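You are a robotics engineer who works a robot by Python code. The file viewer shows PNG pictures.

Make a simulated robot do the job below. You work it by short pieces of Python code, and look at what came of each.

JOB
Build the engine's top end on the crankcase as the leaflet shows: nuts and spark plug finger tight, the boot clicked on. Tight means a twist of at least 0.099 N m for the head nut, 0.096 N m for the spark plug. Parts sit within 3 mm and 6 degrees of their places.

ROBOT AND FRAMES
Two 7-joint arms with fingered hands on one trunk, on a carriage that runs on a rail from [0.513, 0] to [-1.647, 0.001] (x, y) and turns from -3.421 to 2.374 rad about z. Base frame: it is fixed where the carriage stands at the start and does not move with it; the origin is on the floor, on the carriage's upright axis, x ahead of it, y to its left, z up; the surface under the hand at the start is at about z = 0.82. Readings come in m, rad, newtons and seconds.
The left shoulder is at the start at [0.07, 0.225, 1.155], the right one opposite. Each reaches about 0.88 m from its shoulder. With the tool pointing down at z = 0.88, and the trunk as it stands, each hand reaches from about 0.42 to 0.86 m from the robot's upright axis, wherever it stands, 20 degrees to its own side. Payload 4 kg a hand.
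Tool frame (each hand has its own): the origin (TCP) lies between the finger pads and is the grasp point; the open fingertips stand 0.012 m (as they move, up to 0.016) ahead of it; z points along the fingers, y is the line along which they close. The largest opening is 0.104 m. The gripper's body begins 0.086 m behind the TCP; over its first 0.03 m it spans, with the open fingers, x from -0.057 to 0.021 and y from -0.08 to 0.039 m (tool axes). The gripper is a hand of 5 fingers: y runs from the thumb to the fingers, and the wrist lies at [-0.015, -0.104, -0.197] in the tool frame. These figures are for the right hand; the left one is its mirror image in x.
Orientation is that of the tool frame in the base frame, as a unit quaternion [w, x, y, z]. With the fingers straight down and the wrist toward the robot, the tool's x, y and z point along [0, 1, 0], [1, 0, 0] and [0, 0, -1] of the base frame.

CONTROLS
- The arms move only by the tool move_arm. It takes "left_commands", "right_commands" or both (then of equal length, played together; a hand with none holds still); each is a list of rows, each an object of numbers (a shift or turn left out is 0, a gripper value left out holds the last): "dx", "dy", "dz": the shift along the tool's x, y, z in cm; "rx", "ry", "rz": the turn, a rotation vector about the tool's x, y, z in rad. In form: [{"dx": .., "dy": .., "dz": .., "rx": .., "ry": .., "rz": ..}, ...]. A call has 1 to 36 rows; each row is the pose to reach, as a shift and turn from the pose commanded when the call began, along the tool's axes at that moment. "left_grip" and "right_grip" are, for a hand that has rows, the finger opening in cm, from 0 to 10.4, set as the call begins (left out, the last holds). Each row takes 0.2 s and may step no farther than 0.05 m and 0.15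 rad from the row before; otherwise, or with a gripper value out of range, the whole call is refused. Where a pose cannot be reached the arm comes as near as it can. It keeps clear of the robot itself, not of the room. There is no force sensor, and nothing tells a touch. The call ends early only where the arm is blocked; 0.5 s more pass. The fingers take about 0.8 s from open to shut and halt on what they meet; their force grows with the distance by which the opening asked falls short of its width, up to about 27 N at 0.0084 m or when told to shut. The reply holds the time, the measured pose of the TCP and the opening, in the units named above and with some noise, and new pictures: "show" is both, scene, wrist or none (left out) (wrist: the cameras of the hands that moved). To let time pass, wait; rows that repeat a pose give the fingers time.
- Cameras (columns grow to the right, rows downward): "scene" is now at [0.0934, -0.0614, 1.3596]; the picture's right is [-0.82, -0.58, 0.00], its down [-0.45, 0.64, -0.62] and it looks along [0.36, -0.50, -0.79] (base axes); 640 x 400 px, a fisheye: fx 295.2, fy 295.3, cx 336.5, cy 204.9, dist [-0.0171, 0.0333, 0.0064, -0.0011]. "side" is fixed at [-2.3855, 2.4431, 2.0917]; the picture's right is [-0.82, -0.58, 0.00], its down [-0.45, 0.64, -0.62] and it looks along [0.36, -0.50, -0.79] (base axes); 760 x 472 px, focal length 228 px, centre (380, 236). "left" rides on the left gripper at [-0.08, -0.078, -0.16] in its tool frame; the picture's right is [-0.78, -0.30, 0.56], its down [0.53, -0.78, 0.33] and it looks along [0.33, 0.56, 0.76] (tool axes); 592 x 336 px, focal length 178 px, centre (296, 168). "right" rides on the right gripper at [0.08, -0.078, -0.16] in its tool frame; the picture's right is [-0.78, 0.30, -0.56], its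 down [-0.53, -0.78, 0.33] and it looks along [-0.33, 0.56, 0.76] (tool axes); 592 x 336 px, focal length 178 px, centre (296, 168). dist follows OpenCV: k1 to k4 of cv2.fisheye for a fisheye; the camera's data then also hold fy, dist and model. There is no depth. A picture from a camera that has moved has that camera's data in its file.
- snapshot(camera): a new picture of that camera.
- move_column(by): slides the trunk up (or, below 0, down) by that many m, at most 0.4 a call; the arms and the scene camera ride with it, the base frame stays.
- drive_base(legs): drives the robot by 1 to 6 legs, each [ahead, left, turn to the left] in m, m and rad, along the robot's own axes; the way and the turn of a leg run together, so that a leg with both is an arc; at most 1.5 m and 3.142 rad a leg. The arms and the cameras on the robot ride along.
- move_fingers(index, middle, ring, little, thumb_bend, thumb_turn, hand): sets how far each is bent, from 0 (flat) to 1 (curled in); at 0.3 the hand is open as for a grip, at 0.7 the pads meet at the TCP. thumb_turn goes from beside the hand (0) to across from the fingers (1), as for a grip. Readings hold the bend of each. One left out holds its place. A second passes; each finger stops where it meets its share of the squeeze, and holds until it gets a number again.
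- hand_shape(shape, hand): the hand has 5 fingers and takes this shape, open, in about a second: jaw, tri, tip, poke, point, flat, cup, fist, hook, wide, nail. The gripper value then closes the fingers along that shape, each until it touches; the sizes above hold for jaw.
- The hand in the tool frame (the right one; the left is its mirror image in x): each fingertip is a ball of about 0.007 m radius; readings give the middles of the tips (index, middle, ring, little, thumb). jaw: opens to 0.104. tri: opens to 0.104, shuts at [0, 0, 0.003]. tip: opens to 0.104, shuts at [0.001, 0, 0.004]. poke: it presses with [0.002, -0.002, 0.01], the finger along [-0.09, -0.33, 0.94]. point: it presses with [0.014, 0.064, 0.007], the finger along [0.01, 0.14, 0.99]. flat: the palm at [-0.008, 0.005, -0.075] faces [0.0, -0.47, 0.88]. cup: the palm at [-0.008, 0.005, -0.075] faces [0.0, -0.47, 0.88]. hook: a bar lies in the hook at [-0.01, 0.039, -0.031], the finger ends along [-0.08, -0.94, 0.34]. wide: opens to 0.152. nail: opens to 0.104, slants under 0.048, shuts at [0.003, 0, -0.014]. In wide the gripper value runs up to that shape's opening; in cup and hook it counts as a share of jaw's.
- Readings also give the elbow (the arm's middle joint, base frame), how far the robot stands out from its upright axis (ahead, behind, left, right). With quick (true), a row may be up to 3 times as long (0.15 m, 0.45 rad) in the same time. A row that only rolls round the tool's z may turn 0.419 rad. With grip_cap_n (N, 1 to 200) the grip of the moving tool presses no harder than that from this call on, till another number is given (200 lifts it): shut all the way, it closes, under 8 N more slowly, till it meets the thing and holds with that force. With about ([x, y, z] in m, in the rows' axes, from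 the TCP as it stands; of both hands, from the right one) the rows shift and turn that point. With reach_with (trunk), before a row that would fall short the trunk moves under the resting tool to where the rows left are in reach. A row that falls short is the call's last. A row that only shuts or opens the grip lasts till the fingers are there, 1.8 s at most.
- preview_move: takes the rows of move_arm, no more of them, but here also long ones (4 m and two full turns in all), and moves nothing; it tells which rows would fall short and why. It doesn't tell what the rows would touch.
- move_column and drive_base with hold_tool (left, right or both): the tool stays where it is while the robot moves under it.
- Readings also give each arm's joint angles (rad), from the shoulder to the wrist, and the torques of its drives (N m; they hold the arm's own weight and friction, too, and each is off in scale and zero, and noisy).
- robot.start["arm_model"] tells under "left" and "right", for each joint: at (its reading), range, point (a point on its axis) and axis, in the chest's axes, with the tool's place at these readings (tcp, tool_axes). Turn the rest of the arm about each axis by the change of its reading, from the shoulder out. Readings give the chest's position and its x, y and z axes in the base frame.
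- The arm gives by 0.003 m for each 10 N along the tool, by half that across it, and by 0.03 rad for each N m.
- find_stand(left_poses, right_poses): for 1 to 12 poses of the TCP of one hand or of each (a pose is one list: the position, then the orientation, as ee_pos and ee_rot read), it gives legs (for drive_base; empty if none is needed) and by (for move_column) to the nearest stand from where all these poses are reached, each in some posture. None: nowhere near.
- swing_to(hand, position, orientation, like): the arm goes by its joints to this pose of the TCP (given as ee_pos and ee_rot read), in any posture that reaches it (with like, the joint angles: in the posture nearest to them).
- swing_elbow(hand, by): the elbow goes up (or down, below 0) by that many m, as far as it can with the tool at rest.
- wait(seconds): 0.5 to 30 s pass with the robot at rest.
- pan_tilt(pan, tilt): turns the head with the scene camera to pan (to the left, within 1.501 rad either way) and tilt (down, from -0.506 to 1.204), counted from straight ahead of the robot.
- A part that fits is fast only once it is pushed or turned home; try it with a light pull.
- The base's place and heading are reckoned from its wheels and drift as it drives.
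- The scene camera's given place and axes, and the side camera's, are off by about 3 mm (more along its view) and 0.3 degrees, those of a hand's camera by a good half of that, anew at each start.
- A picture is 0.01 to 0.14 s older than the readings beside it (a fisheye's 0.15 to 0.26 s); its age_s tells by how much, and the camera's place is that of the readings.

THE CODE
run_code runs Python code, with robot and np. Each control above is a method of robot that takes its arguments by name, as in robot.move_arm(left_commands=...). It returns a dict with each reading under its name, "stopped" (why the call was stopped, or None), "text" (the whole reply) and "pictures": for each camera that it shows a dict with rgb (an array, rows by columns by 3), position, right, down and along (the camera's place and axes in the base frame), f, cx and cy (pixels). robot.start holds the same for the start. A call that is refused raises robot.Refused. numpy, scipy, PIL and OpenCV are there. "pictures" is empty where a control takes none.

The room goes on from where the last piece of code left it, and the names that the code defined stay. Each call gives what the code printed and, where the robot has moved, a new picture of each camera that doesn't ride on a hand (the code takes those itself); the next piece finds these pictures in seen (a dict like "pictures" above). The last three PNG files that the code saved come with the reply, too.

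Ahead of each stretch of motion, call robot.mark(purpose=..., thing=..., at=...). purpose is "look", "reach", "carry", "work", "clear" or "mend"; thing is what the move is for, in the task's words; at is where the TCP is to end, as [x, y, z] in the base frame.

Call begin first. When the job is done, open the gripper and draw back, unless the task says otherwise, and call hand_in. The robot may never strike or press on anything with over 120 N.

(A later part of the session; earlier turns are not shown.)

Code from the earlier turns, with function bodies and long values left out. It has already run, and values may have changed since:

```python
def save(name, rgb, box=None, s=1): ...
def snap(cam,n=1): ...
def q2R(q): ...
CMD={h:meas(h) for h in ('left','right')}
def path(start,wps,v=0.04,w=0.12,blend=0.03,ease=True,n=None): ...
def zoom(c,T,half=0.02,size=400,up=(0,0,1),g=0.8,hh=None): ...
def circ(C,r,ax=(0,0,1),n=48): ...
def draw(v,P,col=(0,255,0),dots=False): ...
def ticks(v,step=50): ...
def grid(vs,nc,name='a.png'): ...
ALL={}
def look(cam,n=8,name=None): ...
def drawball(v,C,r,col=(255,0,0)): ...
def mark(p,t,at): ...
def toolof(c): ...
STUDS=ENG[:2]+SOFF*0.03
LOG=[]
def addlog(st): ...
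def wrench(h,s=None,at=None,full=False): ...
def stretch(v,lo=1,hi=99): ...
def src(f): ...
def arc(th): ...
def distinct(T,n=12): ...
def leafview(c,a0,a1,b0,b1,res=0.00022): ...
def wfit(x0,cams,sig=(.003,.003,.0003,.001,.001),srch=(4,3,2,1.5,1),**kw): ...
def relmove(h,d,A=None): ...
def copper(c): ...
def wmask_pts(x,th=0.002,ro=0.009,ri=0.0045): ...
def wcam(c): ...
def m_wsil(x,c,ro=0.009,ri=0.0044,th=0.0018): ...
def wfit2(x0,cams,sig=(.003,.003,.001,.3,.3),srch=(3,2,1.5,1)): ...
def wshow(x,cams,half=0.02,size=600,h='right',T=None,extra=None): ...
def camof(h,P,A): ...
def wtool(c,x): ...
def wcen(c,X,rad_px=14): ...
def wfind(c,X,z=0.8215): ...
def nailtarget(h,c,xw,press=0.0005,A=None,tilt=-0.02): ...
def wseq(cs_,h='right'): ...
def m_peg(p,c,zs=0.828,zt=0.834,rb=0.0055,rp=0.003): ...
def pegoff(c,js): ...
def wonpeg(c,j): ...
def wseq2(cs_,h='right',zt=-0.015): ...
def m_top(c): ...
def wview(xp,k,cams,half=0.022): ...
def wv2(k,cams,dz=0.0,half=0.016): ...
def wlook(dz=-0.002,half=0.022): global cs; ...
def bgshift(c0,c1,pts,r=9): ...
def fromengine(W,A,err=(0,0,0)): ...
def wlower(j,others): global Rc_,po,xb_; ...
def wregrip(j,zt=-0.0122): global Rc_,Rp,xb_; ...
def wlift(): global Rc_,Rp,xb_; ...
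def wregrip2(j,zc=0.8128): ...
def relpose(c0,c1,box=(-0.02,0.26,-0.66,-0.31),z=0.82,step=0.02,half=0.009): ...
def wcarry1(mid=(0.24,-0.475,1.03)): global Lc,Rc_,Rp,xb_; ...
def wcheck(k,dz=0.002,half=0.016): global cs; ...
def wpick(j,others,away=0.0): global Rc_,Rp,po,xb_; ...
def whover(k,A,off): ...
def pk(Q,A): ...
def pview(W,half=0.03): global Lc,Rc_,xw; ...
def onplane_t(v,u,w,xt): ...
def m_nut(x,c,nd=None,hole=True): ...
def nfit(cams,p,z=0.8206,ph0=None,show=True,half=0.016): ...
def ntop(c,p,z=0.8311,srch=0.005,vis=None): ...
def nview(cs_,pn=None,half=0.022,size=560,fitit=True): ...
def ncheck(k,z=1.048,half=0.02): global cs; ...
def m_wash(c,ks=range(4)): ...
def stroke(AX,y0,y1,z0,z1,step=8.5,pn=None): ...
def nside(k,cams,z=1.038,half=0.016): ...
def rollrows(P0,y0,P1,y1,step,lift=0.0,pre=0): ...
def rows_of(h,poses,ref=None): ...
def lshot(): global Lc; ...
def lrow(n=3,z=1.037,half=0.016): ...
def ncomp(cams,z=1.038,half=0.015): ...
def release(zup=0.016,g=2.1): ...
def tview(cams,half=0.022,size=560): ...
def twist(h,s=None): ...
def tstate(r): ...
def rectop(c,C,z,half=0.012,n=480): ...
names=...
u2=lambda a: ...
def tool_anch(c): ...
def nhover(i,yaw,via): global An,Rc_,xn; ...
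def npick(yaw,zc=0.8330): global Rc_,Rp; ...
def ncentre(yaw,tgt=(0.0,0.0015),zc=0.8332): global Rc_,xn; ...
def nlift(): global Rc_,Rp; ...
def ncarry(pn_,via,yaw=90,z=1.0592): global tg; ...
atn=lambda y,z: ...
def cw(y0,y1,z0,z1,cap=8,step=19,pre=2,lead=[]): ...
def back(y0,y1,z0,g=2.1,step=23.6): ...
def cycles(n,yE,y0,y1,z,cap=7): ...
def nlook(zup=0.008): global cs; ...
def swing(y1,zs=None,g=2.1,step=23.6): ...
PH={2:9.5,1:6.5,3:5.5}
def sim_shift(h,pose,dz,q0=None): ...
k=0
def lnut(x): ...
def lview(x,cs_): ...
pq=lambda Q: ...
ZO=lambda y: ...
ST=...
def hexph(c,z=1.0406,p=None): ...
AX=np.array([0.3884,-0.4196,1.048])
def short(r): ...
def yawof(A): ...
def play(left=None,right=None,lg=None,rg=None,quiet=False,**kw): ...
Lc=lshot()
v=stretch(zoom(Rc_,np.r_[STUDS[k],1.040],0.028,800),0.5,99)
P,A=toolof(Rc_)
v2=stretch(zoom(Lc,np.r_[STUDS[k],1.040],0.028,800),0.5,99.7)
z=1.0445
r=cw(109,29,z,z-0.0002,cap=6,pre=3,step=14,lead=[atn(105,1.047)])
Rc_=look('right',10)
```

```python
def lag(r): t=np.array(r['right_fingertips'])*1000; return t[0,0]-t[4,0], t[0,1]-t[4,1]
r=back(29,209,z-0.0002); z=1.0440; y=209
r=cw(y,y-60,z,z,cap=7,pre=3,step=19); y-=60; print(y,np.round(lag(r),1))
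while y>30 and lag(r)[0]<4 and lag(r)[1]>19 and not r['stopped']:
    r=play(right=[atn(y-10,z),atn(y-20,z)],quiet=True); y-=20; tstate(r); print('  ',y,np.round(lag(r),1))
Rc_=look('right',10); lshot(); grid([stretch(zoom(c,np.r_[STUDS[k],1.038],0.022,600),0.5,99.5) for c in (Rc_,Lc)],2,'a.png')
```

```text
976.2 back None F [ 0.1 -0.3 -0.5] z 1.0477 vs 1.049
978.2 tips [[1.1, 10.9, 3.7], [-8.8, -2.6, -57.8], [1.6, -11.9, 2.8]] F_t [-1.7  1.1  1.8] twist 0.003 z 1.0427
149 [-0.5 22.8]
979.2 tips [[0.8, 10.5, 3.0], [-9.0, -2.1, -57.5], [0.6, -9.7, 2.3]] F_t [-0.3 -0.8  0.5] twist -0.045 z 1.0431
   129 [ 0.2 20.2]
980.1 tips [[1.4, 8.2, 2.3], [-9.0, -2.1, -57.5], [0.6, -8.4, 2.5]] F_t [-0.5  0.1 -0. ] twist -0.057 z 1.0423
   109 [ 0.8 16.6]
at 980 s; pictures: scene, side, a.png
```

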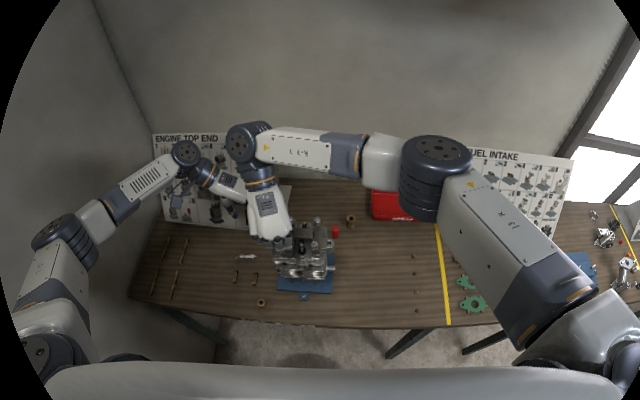

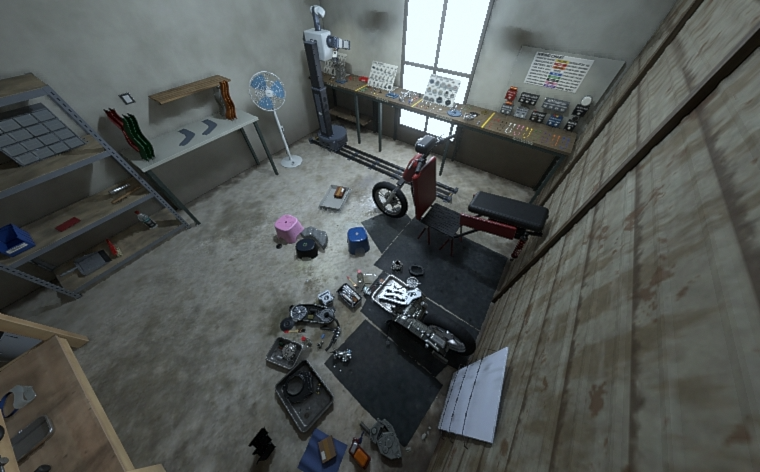

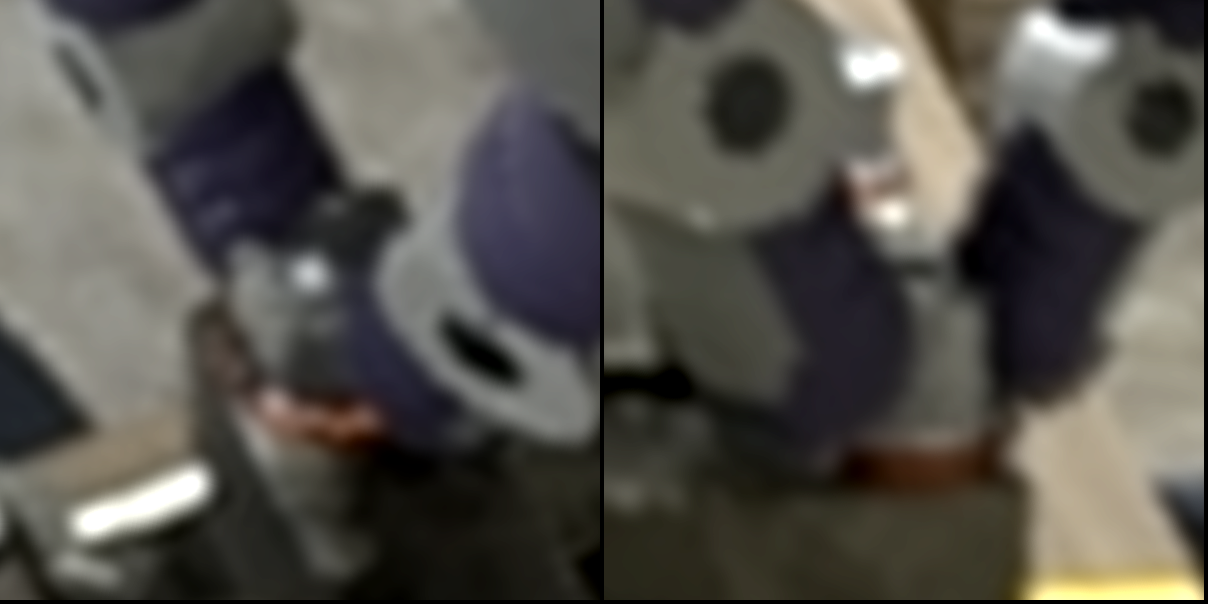

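```python
mark('clear','head nut',CMD['right'][0]+[0,0,0.014]); nlook(0.014)
```

```text
at 981 s; pictures: scene, side, a.png, b.png
```

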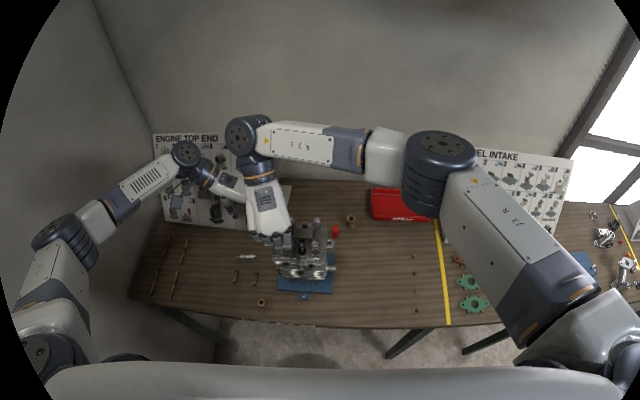

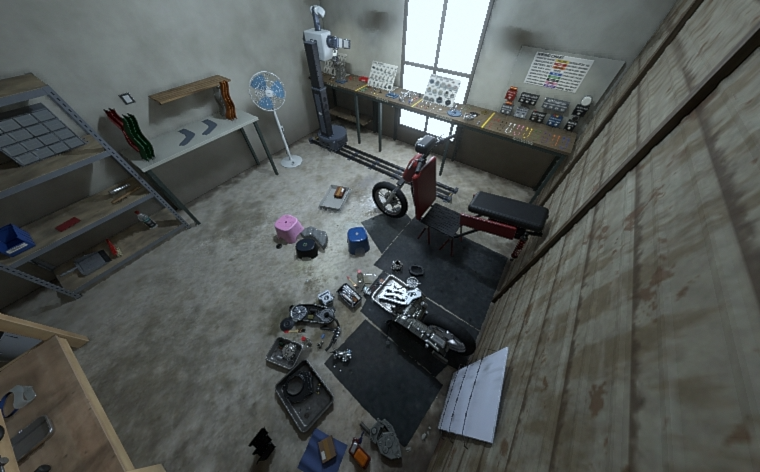

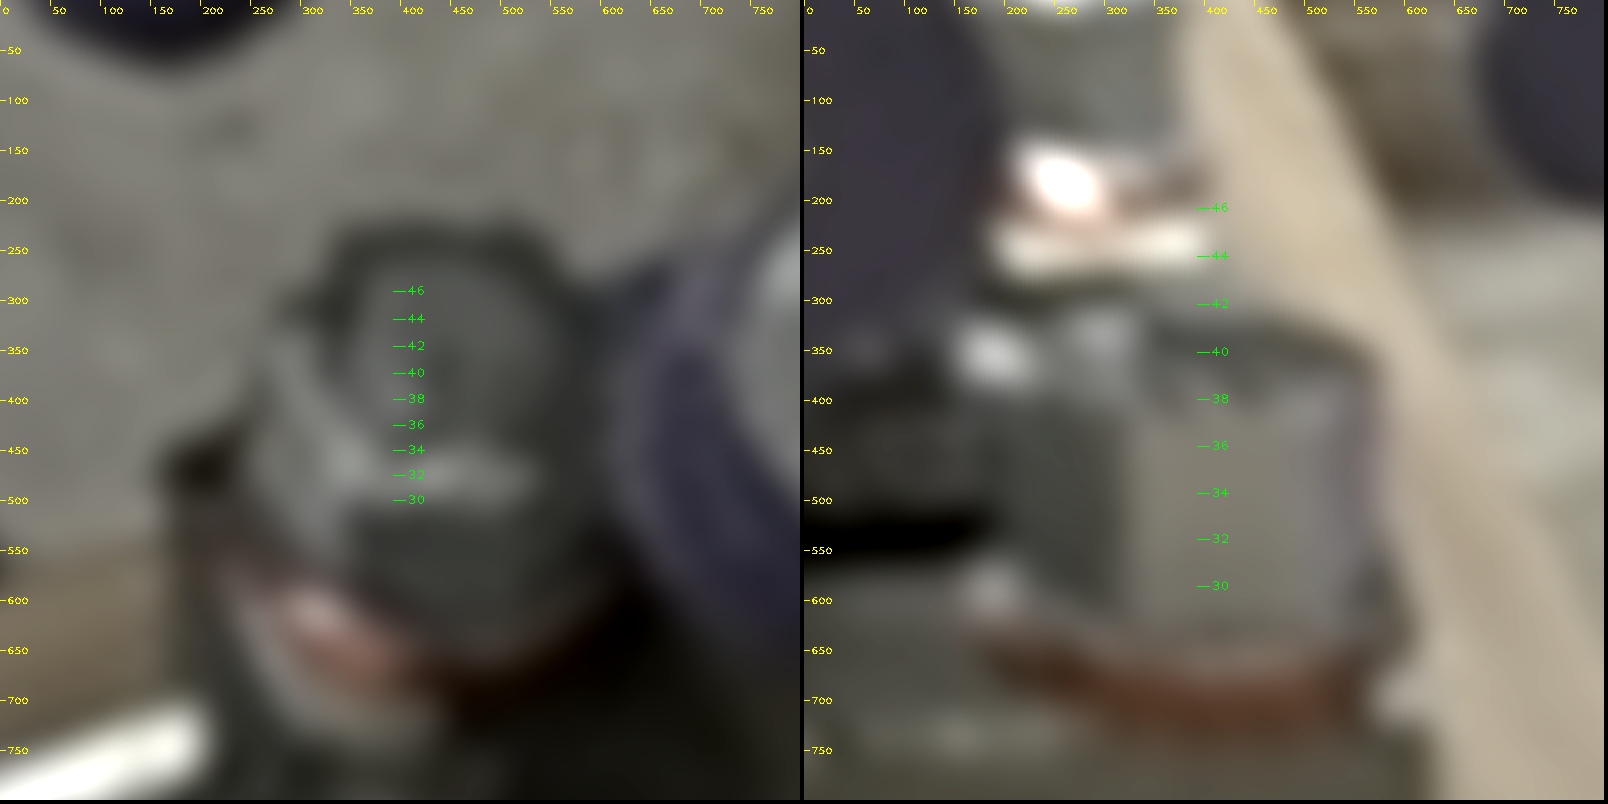

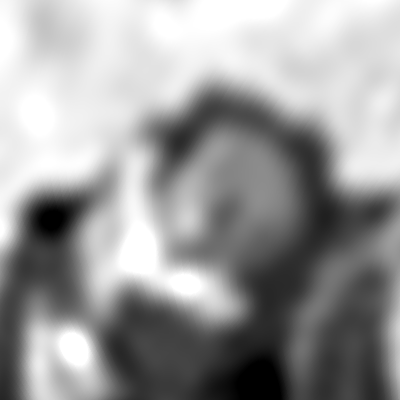

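```python
PH[0]=33.0
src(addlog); print(len(LOG))
for e in LOG:
    try:
        s=e if isinstance(e,dict) else e[0]
        if 'right_fingertips' in s:
            t=np.array(s['right_fingertips'])[[0,1,4]]*1000
            if s['t']>600 and s['t']<780:
                Am=np.c_[2*t[:,:2],np.ones(3)]; b=(t[:,:2]**2).sum(1); c_=np.linalg.solve(Am,b); R_=np.sqrt(c_[2]+c_[0]**2+c_[1]**2)
                print(s['t'],round(yawof(q2R(s['right_ee_rot']))),t.round(1).tolist(),'R',R_.round(1),'z',s['right_ee_pos'][2],twist('right',s).round(2))
    except Exception as ex: print(type(e),ex); break
```

```text
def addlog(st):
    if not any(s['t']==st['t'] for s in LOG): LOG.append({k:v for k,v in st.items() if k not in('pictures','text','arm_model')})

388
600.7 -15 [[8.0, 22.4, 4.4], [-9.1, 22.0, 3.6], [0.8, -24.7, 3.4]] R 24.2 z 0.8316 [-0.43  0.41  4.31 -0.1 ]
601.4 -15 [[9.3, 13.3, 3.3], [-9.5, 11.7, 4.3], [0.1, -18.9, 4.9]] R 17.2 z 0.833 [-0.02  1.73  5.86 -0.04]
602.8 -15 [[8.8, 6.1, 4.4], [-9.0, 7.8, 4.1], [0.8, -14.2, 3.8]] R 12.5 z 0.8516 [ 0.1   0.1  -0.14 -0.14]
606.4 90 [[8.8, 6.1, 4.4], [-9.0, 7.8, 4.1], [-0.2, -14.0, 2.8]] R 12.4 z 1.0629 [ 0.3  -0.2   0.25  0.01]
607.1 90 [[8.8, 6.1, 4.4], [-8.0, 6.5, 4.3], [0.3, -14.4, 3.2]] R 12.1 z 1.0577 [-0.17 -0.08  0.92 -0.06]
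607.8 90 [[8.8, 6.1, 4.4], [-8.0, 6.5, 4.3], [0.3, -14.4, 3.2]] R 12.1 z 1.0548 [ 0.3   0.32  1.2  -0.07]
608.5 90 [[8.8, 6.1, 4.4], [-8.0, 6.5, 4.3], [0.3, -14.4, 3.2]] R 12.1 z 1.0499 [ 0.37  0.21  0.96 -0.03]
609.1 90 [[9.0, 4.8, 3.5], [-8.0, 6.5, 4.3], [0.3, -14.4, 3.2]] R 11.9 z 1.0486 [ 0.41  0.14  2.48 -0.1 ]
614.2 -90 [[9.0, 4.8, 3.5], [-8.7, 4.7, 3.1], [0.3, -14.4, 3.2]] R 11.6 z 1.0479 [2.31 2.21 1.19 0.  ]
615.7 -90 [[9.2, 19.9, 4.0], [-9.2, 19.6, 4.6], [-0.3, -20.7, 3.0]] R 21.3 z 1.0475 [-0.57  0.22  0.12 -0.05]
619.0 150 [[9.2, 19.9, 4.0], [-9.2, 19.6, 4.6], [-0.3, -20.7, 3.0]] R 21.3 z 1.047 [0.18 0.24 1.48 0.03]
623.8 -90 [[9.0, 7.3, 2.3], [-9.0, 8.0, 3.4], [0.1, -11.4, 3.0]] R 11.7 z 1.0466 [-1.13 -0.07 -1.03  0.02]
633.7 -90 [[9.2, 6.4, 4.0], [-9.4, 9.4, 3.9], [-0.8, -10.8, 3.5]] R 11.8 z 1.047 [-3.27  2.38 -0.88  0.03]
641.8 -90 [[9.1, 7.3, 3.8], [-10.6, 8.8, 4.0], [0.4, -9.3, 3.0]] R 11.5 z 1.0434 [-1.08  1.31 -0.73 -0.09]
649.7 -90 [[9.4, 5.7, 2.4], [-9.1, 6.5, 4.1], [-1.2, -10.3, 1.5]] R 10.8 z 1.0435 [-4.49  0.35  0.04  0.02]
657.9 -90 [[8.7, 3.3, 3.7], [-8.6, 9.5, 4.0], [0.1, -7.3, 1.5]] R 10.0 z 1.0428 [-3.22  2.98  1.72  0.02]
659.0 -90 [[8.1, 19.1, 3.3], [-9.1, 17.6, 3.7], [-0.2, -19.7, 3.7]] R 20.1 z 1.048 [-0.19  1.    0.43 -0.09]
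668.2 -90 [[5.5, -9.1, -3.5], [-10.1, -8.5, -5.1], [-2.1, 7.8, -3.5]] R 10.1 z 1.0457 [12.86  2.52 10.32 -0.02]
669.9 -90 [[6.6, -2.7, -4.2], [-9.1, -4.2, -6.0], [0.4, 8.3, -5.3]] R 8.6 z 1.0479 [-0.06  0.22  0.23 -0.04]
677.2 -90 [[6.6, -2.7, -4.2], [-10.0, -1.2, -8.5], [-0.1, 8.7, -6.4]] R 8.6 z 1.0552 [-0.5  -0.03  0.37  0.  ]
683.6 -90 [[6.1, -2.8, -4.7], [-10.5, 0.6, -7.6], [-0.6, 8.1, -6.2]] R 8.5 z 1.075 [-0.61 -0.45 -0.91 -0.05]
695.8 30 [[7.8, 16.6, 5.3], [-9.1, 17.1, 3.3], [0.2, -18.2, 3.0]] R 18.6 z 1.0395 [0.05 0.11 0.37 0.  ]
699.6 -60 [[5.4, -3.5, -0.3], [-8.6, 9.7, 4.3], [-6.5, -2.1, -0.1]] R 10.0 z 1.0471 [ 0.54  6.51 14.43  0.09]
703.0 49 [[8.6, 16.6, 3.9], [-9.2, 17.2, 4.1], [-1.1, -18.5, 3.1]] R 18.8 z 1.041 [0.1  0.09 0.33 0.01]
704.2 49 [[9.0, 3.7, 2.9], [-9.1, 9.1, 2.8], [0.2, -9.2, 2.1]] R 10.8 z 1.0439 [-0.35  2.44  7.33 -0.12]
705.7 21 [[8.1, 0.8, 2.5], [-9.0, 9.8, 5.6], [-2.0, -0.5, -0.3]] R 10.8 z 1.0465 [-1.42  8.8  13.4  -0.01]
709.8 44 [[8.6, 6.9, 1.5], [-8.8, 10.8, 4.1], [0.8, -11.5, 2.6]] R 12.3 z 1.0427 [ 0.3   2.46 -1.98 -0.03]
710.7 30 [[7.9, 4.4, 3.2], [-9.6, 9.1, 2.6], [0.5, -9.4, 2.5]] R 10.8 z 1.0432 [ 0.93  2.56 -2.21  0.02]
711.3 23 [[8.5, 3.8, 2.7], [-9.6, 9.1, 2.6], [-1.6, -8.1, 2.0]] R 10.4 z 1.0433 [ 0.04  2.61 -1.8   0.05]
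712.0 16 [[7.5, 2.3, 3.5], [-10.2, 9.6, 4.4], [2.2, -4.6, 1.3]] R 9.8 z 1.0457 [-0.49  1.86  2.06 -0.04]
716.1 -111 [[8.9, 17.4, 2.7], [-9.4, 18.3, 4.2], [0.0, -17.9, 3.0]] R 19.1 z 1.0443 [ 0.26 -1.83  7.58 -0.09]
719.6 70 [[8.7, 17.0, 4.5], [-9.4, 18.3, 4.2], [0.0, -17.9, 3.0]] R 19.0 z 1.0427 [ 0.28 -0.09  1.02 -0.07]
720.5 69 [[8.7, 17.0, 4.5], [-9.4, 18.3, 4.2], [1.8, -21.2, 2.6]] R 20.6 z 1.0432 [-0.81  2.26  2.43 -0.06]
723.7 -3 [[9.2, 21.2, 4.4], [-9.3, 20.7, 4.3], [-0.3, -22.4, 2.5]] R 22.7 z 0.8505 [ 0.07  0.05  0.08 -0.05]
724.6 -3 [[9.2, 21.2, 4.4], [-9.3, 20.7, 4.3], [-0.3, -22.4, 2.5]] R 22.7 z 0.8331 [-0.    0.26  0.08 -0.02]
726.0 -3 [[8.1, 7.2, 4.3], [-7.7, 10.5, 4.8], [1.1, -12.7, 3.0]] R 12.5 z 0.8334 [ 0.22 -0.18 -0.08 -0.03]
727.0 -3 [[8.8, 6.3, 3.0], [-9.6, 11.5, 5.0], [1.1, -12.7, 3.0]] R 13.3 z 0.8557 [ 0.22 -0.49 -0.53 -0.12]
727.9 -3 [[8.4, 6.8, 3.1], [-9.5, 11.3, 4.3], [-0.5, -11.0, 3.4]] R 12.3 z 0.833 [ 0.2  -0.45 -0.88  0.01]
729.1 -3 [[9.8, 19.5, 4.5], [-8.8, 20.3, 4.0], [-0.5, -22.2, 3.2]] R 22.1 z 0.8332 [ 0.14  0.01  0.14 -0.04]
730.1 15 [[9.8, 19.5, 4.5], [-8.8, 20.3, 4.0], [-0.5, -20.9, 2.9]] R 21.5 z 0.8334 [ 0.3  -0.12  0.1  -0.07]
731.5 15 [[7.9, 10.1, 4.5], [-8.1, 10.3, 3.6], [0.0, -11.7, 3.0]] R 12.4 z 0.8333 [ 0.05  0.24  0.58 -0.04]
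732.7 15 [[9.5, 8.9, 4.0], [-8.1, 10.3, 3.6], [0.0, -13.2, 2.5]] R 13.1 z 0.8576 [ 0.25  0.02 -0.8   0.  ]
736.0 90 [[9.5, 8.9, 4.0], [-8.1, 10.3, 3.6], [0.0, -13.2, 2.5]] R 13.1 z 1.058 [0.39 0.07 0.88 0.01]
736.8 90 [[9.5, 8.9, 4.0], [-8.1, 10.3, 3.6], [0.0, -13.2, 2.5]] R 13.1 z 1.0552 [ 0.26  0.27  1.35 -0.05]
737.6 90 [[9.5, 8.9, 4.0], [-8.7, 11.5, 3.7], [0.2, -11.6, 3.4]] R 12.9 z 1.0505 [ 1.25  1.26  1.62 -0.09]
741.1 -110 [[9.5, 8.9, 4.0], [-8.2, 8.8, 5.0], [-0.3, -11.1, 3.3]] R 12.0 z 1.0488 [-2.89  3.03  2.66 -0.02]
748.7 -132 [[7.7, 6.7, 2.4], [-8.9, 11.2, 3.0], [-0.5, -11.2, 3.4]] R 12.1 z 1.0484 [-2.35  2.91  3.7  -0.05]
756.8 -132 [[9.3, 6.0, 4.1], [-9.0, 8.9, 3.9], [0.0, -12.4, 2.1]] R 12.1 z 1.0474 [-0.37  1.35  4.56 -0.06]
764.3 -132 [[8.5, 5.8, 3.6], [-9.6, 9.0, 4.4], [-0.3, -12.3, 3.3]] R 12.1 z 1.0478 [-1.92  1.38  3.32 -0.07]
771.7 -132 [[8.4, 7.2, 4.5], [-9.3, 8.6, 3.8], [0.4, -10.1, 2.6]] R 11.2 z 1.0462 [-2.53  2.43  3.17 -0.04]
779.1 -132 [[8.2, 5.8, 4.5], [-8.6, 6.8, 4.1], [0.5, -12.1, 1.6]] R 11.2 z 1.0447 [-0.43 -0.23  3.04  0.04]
at 981 s; pictures: none, as the robot has not moved
```

```python
for s in LOG:
    if s['t']>924:
        A=q2R(s['right_ee_rot']); P=np.array(s['right_ee_pos']); t=np.array(s['right_fingertips'])[[0,4]]
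        ax=A.T@(np.r_[AX[:2],P[2]]-P)
        print(s['t'],round(yawof(A)),'axis in tool',(ax[:2]*1000).round(1),'z',P[2],(t*1000).round(1).tolist(),'gap',s['right_finger_gap'],s['right_bend'],'tilt',np.degrees(np.arccos(-A[2,2])).round(1))
names=[n for n,c in ALL.items() if abs(c['st']['t']-980.1)<0.2]; print(names)
```

```text
926.4 -30 axis in tool [1.5 0.2] z 1.0486 [[0.8, 10.5, 4.9], [0.7, -13.0, 4.1]] gap 0.0052 [0.65, 1.0, 1.0, 1.0, 0.68, 1.0] tilt 0.1
937.5 -32 axis in tool [ 2.3 -0.4] z 1.0462 [[1.1, 9.7, 3.8], [0.8, -13.2, 2.3]] gap 0.0069 [0.66, 1.0, 1.0, 1.0, 0.67, 1.0] tilt 0.8
938.4 -23 axis in tool [-0.4 -0.3] z 1.0479 [[1.3, 18.1, 3.5], [1.2, -18.9, 3.2]] gap 0.0216 [0.61, 0.99, 1.0, 1.0, 0.62, 1.0] tilt 0.7
945.6 -20 axis in tool [0. 0.] z 1.0445 [[0.9, 10.6, 2.4], [0.1, -13.4, 2.7]] gap 0.0103 [0.67, 1.0, 1.0, 1.0, 0.67, 1.0] tilt 0.3
953.2 -20 axis in tool [-1.1 -0.8] z 1.0438 [[1.4, 11.4, 2.9], [-0.2, -13.0, 4.3]] gap 0.0081 [0.67, 1.0, 1.0, 1.0, 0.68, 1.0] tilt 0.5
960.8 -20 axis in tool [ 2.6 -1.5] z 1.0431 [[0.5, 5.3, 3.9], [-0.7, -10.9, 2.5]] gap 0.0004 [0.69, 1.0, 1.0, 1.0, 0.69, 1.0] tilt 0.1
968.4 -20 axis in tool [ 2.9 -4.7] z 1.0421 [[2.1, 7.4, 1.9], [-7.0, 3.8, -2.4]] gap 0.004 [0.71, 1.0, 1.0, 1.0, 0.74, 1.0] tilt 0.5
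973.3 29 axis in tool [ 2.1 -1.3] z 1.0432 [[1.3, 10.4, 3.7], [-1.2, -12.1, 3.1]] gap 0.0067 [0.67, 1.0, 1.0, 1.0, 0.68, 1.0] tilt 0.3
978.2 149 axis in tool [-0.6  0.1] z 1.0427 [[1.1, 10.9, 3.7], [1.6, -11.9, 2.8]] gap 0.0078 [0.66, 1.0, 1.0, 1.0, 0.67, 1.0] tilt 0.7
979.2 129 axis in tool [-0.   1.1] z 1.0431 [[0.8, 10.5, 3.0], [0.6, -9.7, 2.3]] gap 0.0075 [0.68, 1.0, 1.0, 1.0, 0.68, 1.0] tilt 0.7
980.1 109 axis in tool [ 1.9 -1. ] z 1.0423 [[1.4, 8.2, 2.3], [0.6, -8.4, 2.5]] gap 0.0074 [0.7, 1.0, 1.0, 1.0, 0.68, 1.0] tilt 0.7
Traceback (most recent call last):
  File "code523", line 6, in <module>
    names=[n for n,c in ALL.items() if abs(c['st']['t']-980.1)<0.2]; print(names)
                                           ~^^^^^^
KeyError: 'st'
at 981 s; pictures: none, as the robot has not moved
```

```python
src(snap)
s=robot.snapshot(camera='right'); print([kk for kk in s]); print(s['text'][:1500])
for i in range(4):
    s=robot.snapshot(camera='right'); print(s.get('t'),s.get('right_joint torques'),s.get('right_ee_pos'),s['pictures']['right']['position'])
```

```text
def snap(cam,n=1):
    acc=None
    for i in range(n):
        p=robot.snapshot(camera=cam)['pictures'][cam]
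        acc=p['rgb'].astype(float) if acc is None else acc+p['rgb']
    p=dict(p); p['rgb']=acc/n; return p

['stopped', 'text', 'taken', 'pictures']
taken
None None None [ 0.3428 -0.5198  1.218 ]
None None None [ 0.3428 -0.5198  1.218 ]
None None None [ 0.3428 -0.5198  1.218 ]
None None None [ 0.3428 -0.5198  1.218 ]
at 981 s; pictures: none, as the robot has not moved
```

```python
print(ST['right_bend'],ST['right_fingertips'][0],ST['right_fingertips'][4])
P0,Ac=CMD['right']; mark('reach','head nut',np.r_[STUDS[0],1.044]); r=play(right=[(P0+[0,0,0.008],Ac)],quiet=True)
ST=robot.move_fingers(thumb_turn=0.88,hand='right'); print(ST['t'],ST['stopped'],ST['right_bend'],ST['right_fingertips'][0],ST['right_fingertips'][4],ST['right_shape'],ST['right_finger_gap'])
```

```text
[0.61, 0.96, 0.97, 0.99, 0.62, 1.0] [-0.0001, 0.0169, 0.0038] [-0.0012, -0.0181, 0.0026]
983.2 None [0.61, 0.93, 0.95, 0.96, 0.62, 0.95] [-0.0001, 0.0169, 0.0038] [0.0115, -0.0197, 0.003] fingers 0.0238
at 983 s; pictures: scene, side
```

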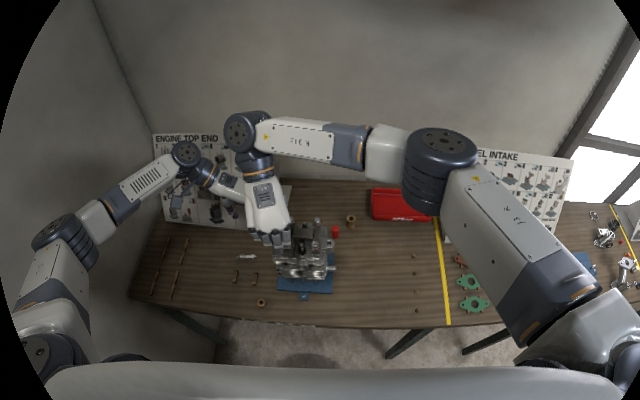

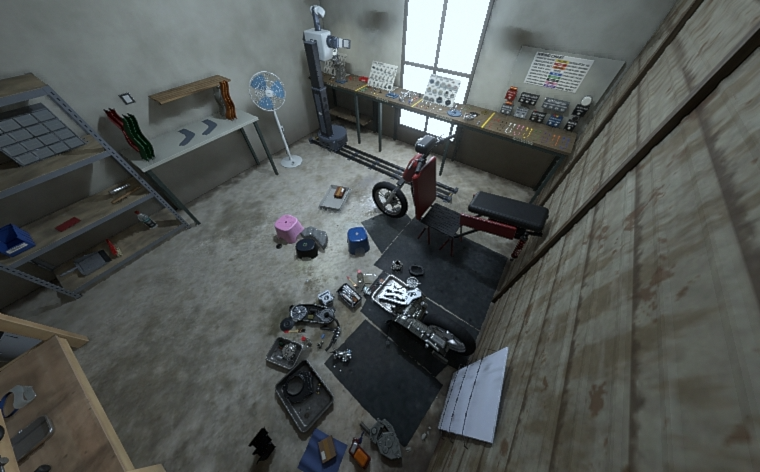

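```python
def ov(ph,cams=None,half=0.024,size=700,zc=1.038,C=None):
    global Rc_,Lc
    Rc_=look('right',12); Lc=lshot(); P,A=toolof(Rc_); vs=[]; C=STUDS[k] if C is None else C
    for c in (Rc_,Lc):
        v=stretch(zoom(c,np.r_[C[:2],zc],half,size),0.5,99.3); ticks(v,50); vs.append(v)
        for t in np.array(ST['right_fingertips'])[[0,4]]: drawball(v,P+A@t,0.006)
        t_=np.radians(ph+60*np.arange(7)); draw(v,np.c_[C[0]+0.0075*np.cos(t_),C[1]+0.0075*np.sin(t_),np.full(7,1.0406)],dots=True)
        draw(v,circ(np.r_[C[:2],1.0304],0.008,np.array([0,0,1.]),24),(0,255,255),True); print(c['cam'],'right',v['right'].round(2),'px/mm',round(size/2/half/1000,1))
    print('stud in tool',(A.T@(np.r_[C[:2],1.0375]-P)*1000).round(1),(np.array(ST['right_fingertips'])[[0,4]]*1000).round(1).tolist()); grid(vs,2,'a.png')
k=0; PN=np.array([0.0053,-0.0008,0]); yw=76
P0,Ac=CMD['right']; pr=path(CMD['right'],[atn(yw+6,1.056),atn(yw,1.0465)],0.012,0.14,0.005)
r=play(right=pr); ov(PH[0])
```

```text
t 984.8 stopped: None
  right [ 0.3952 -0.4205  1.0476] err [ 1.5 -0.4  1.1] [-0.   0.7  0.1] gap 0.0254 F [ 0.1  0.1 -2.4] q [1.27, -0.04, -1.54, 1.14, -1.23, 1.57, 1.45]
right right [ 0.55 -0.84  0.  ] px/mm 14.6
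left right [ 0.12  0.99 -0.  ] px/mm 14.6
stud in tool [ 9.1 -1.9 10.4] [[-0.1, 16.9, 3.8], [14.8, -20.0, 2.6]]
at 985 s; pictures: scene, side, a.png
```

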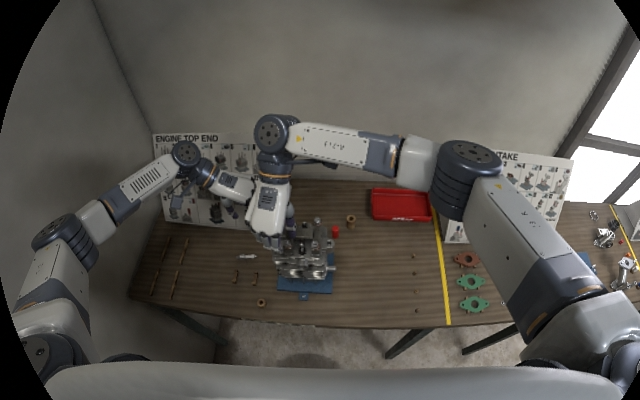

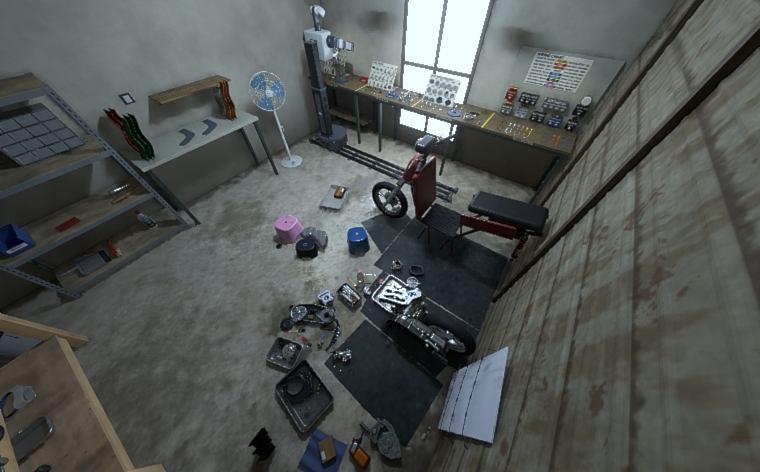

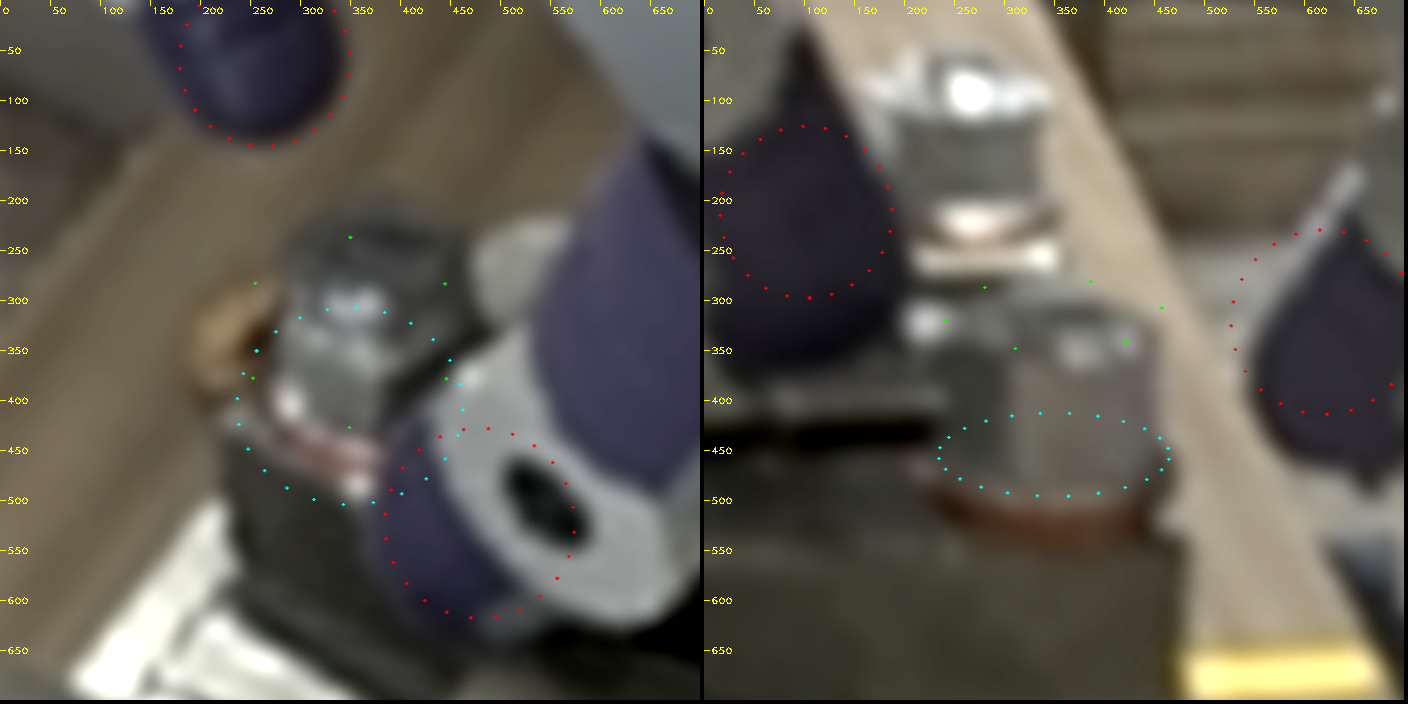

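```python
ST=robot.move_fingers(thumb_turn=0.925,thumb_bend=0.645,index=0.635,hand='right'); print(ST['t'],ST['stopped'],ST['right_bend'],wrench('right').round(1)); ov(PH[0])
```

```text
986.1 None [0.62, 0.93, 0.95, 0.96, 0.64, 0.96] [ 0.1 -0.1 -0.4]
right right [ 0.56 -0.83  0.  ] px/mm 14.6
left right [ 0.12  0.99 -0.  ] px/mm 14.6
stud in tool [ 9.9 -1.4  9.4] [[4.0, 15.3, 4.1], [10.0, -17.3, 2.5]]
at 986 s; pictures: scene, side, a.png
```

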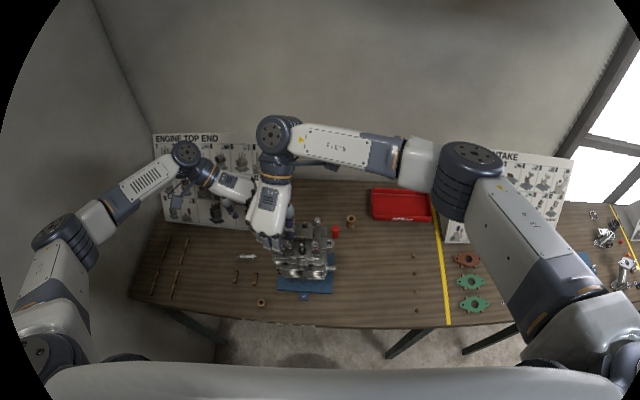

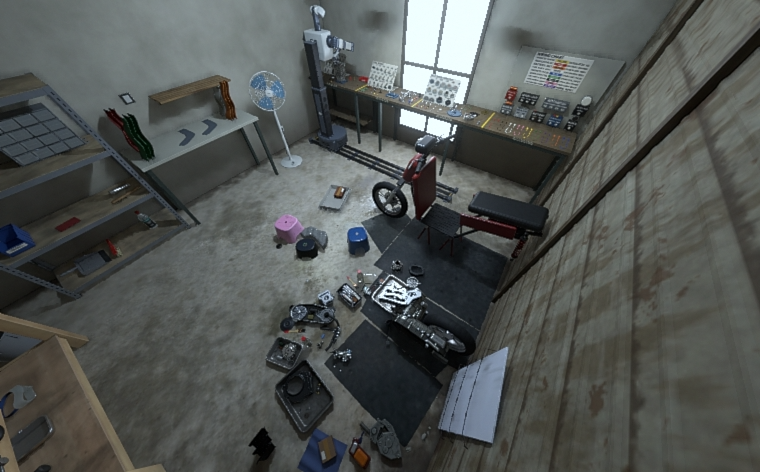

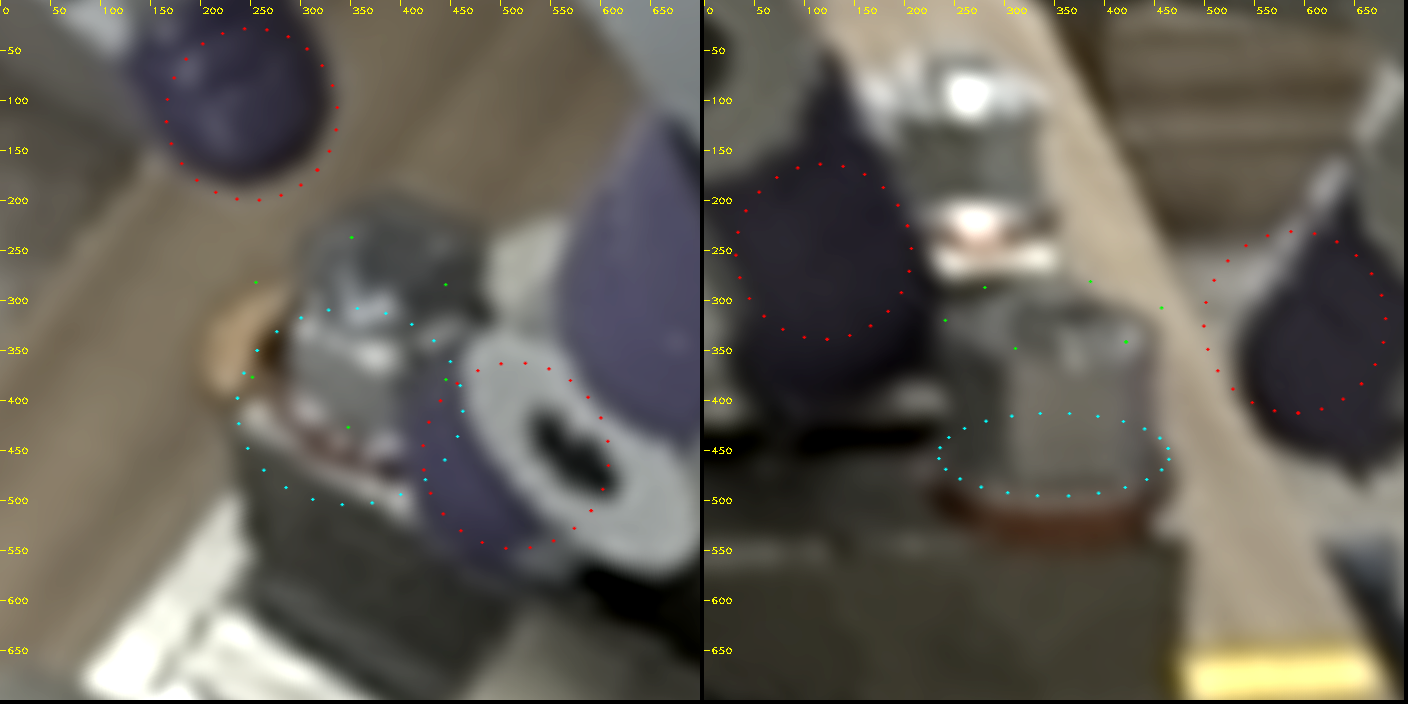

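```python
P0,Ac=CMD['right']; r=play(right=[(P0+Ac@[-0.003,0,0.001],Ac),(P0+Ac@[-0.0038,0,0.0028],Ac)],grip_cap_n=16)
ST=robot.move_fingers(thumb_turn=0.885,hand='right'); print(ST['t'],ST['stopped'],ST['right_bend'],wrench('right').round(1),ST['right_joint torques']); S0=ST; ov(PH[0])
```

```text
t 987.0 stopped: None
  right [ 0.3988 -0.4205  1.0422] err [ 1.4  0.5 -1.5] [-0.   0.7  0.3] gap 0.0189 F [-0.1 -0.2 -0.8] q [1.26, -0.05, -1.54, 1.12, -1.23, 1.57, 1.44]
987.9 None [0.62, 0.93, 0.95, 0.96, 0.64, 0.93] [-0.3 -0.8 -1.5] [16.47, -0.78, 6.69, 3.0, 0.59, 0.09, 0.12]
right right [ 0.57 -0.82  0.  ] px/mm 14.6
left right [ 0.12  0.99 -0.  ] px/mm 14.6
stud in tool [11.6 -1.7  6.3] [[6.8, 16.0, 3.5], [15.4, -16.5, 2.8]]
at 988 s; pictures: scene, side, a.png
```

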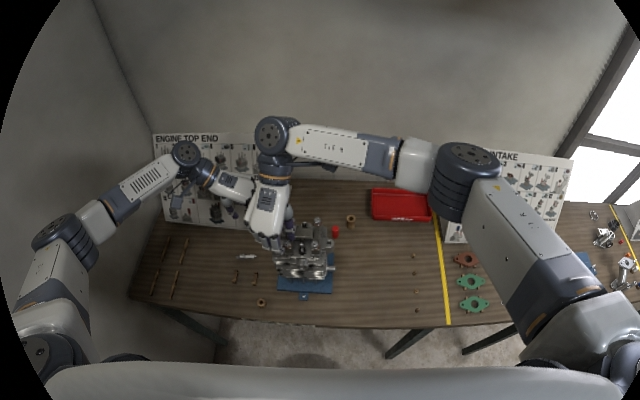

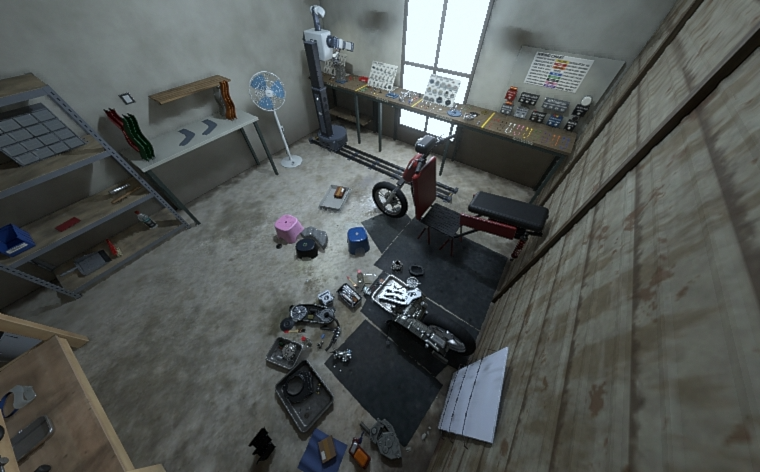

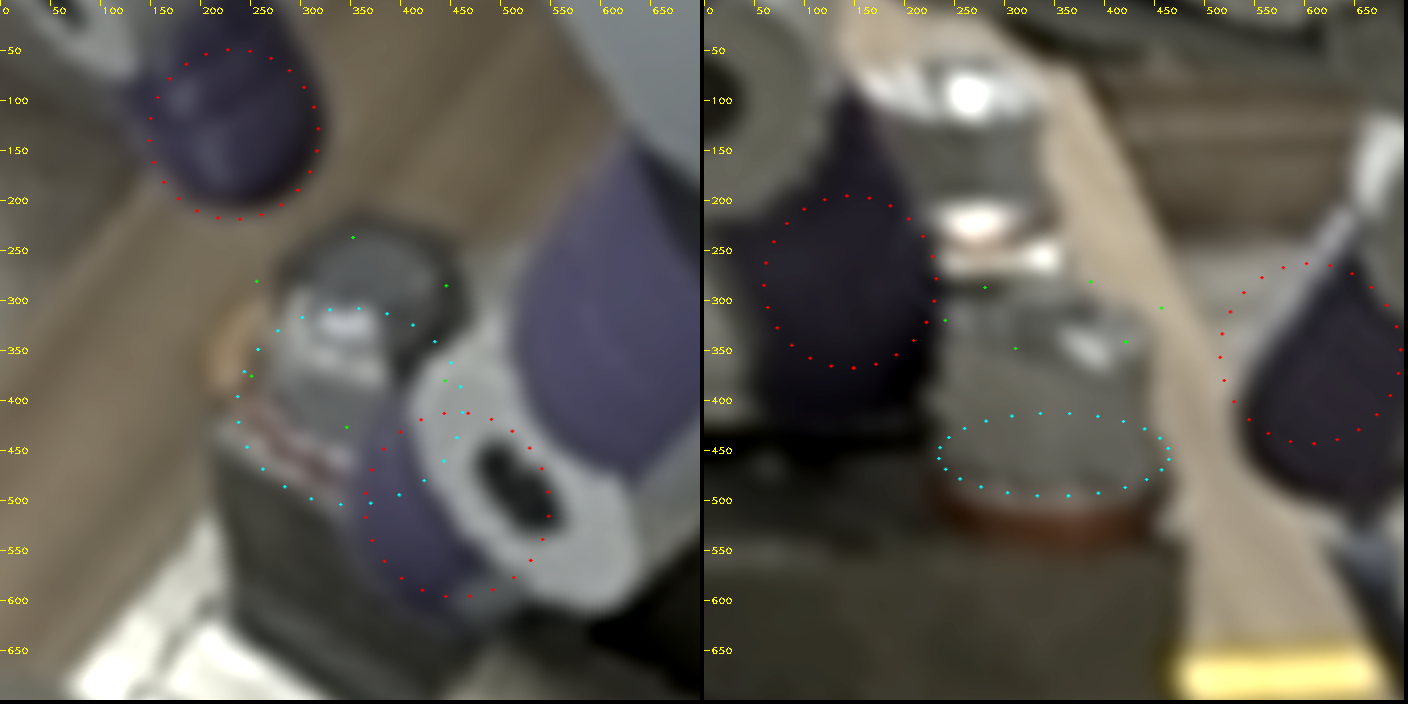

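```python
mark('work','head nut',CMD['right'][0])
ST=robot.move_fingers(index=0.76,thumb_bend=0.76,hand='right'); S1=ST
print(ST['t'],ST['stopped'],ST['right_bend'],ST['right_finger_gap'],wrench('right').round(1),ST['right_joint torques'],twist('right',S0).round(3),twist('right').round(3)); ov(PH[0])
```

```text
988.9 None [0.7, 0.93, 0.95, 0.96, 0.72, 0.92] 0.0074 [-1.8  4.3  0.2] [15.39, -2.6, 6.55, 4.14, 1.53, 0.83, 0.33] [ 0.015 -0.848  1.553 -0.038] [ 2.624  3.742 -0.176  0.01 ]
right right [ 0.59 -0.81  0.  ] px/mm 14.6
left right [ 0.13  0.99 -0.  ] px/mm 14.6
stud in tool [13.8  0.9  5. ] [[6.7, 10.1, 2.2], [19.4, -7.8, 2.7]]
at 989 s; pictures: scene, side, a.png
```

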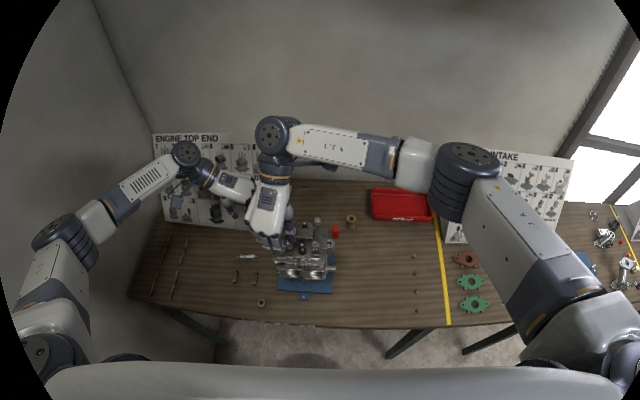

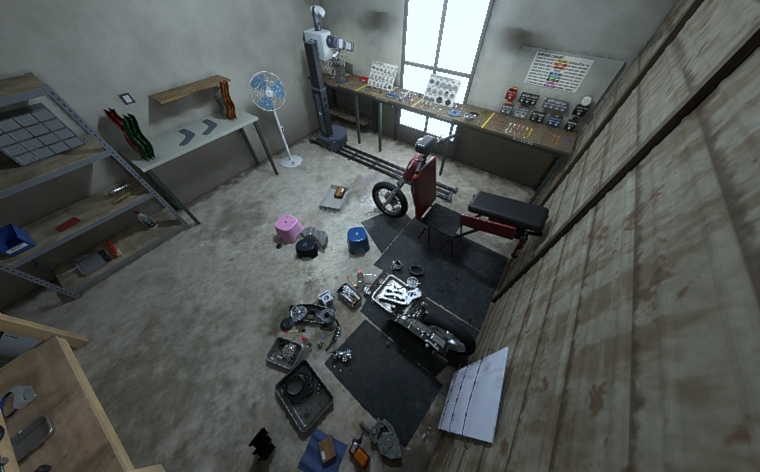

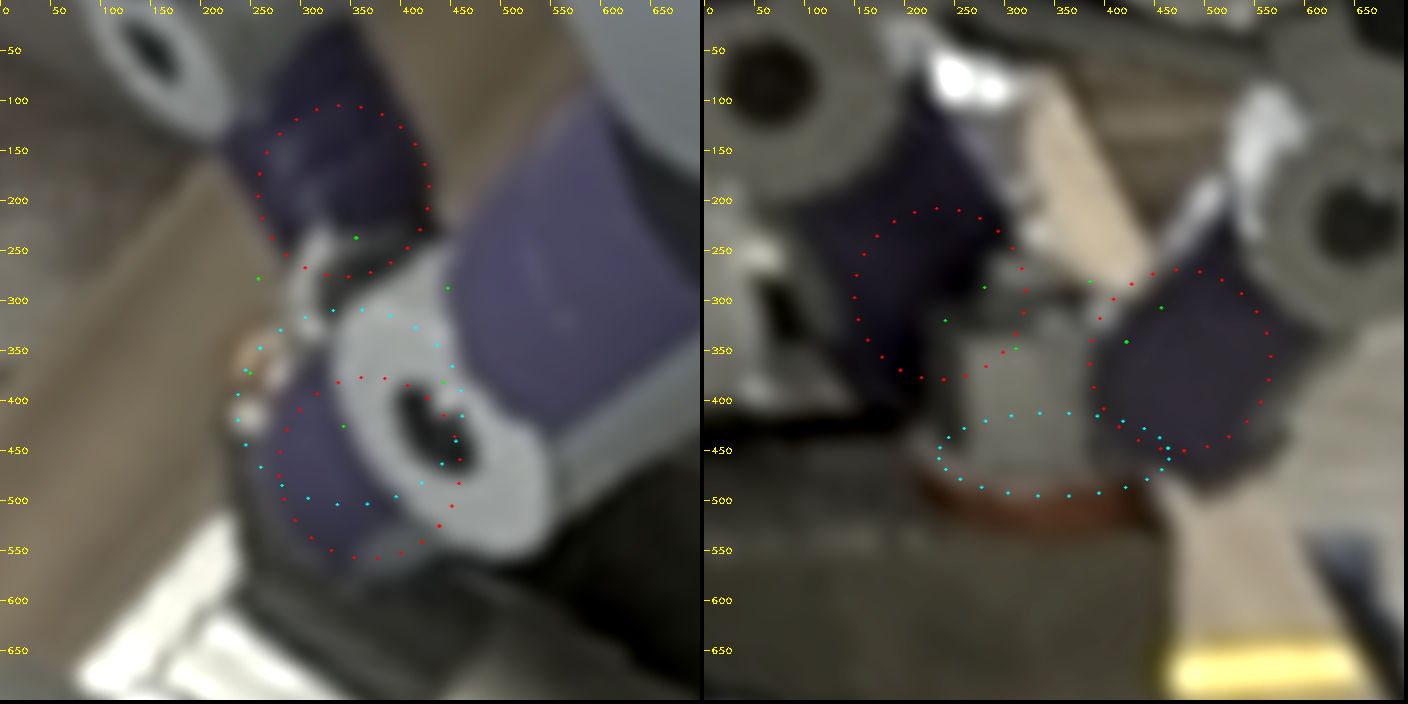

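```python
def twn(s,c):
    w=twist('right',s); return np.r_[w[:3],w[3]-(c[0]*w[1]-c[1]*w[0])]
r=play(right=[CMD['right']],grip_cap_n=27,quiet=True); print(r['t'],(np.array(r['right_fingertips'])[[0,4]]*1000).round(1).tolist(),r['right_joint torques'],twn(r,[0.013,0.001]).round(3)); La=lshot()
ST=robot.move_fingers(index=0.78,thumb_bend=0.78,hand='right'); S2=ST
print(ST['t'],ST['stopped'],ST['right_bend'],ST['right_finger_gap'],ST['right_joint torques'],twn(ST,[0.013,0.001]).round(3)); ov(PH[0])
```

```text
989.6 [[7.3, 5.6, 0.7], [22.5, 5.9, -5.2]] [17.4, 0.87, 6.85, 2.7, 0.28, 0.63, 0.26] [ 2.596 -2.748 -0.336  0.06 ]
990.6 None [0.74, 0.93, 0.95, 0.96, 0.78, 0.94] 0.0 [17.22, 1.26, 5.35, 1.38, -0.48, 0.82, 0.13] [ 3.318 -4.708  2.97  -0.047]
right right [ 0.57 -0.82  0.  ] px/mm 14.6
left right [ 0.12  0.99 -0.  ] px/mm 14.6
stud in tool [15.  -5.3  6.9] [[2.6, -0.5, -1.4], [15.9, 6.3, -3.3]]
at 991 s; pictures: scene, side, a.png
```

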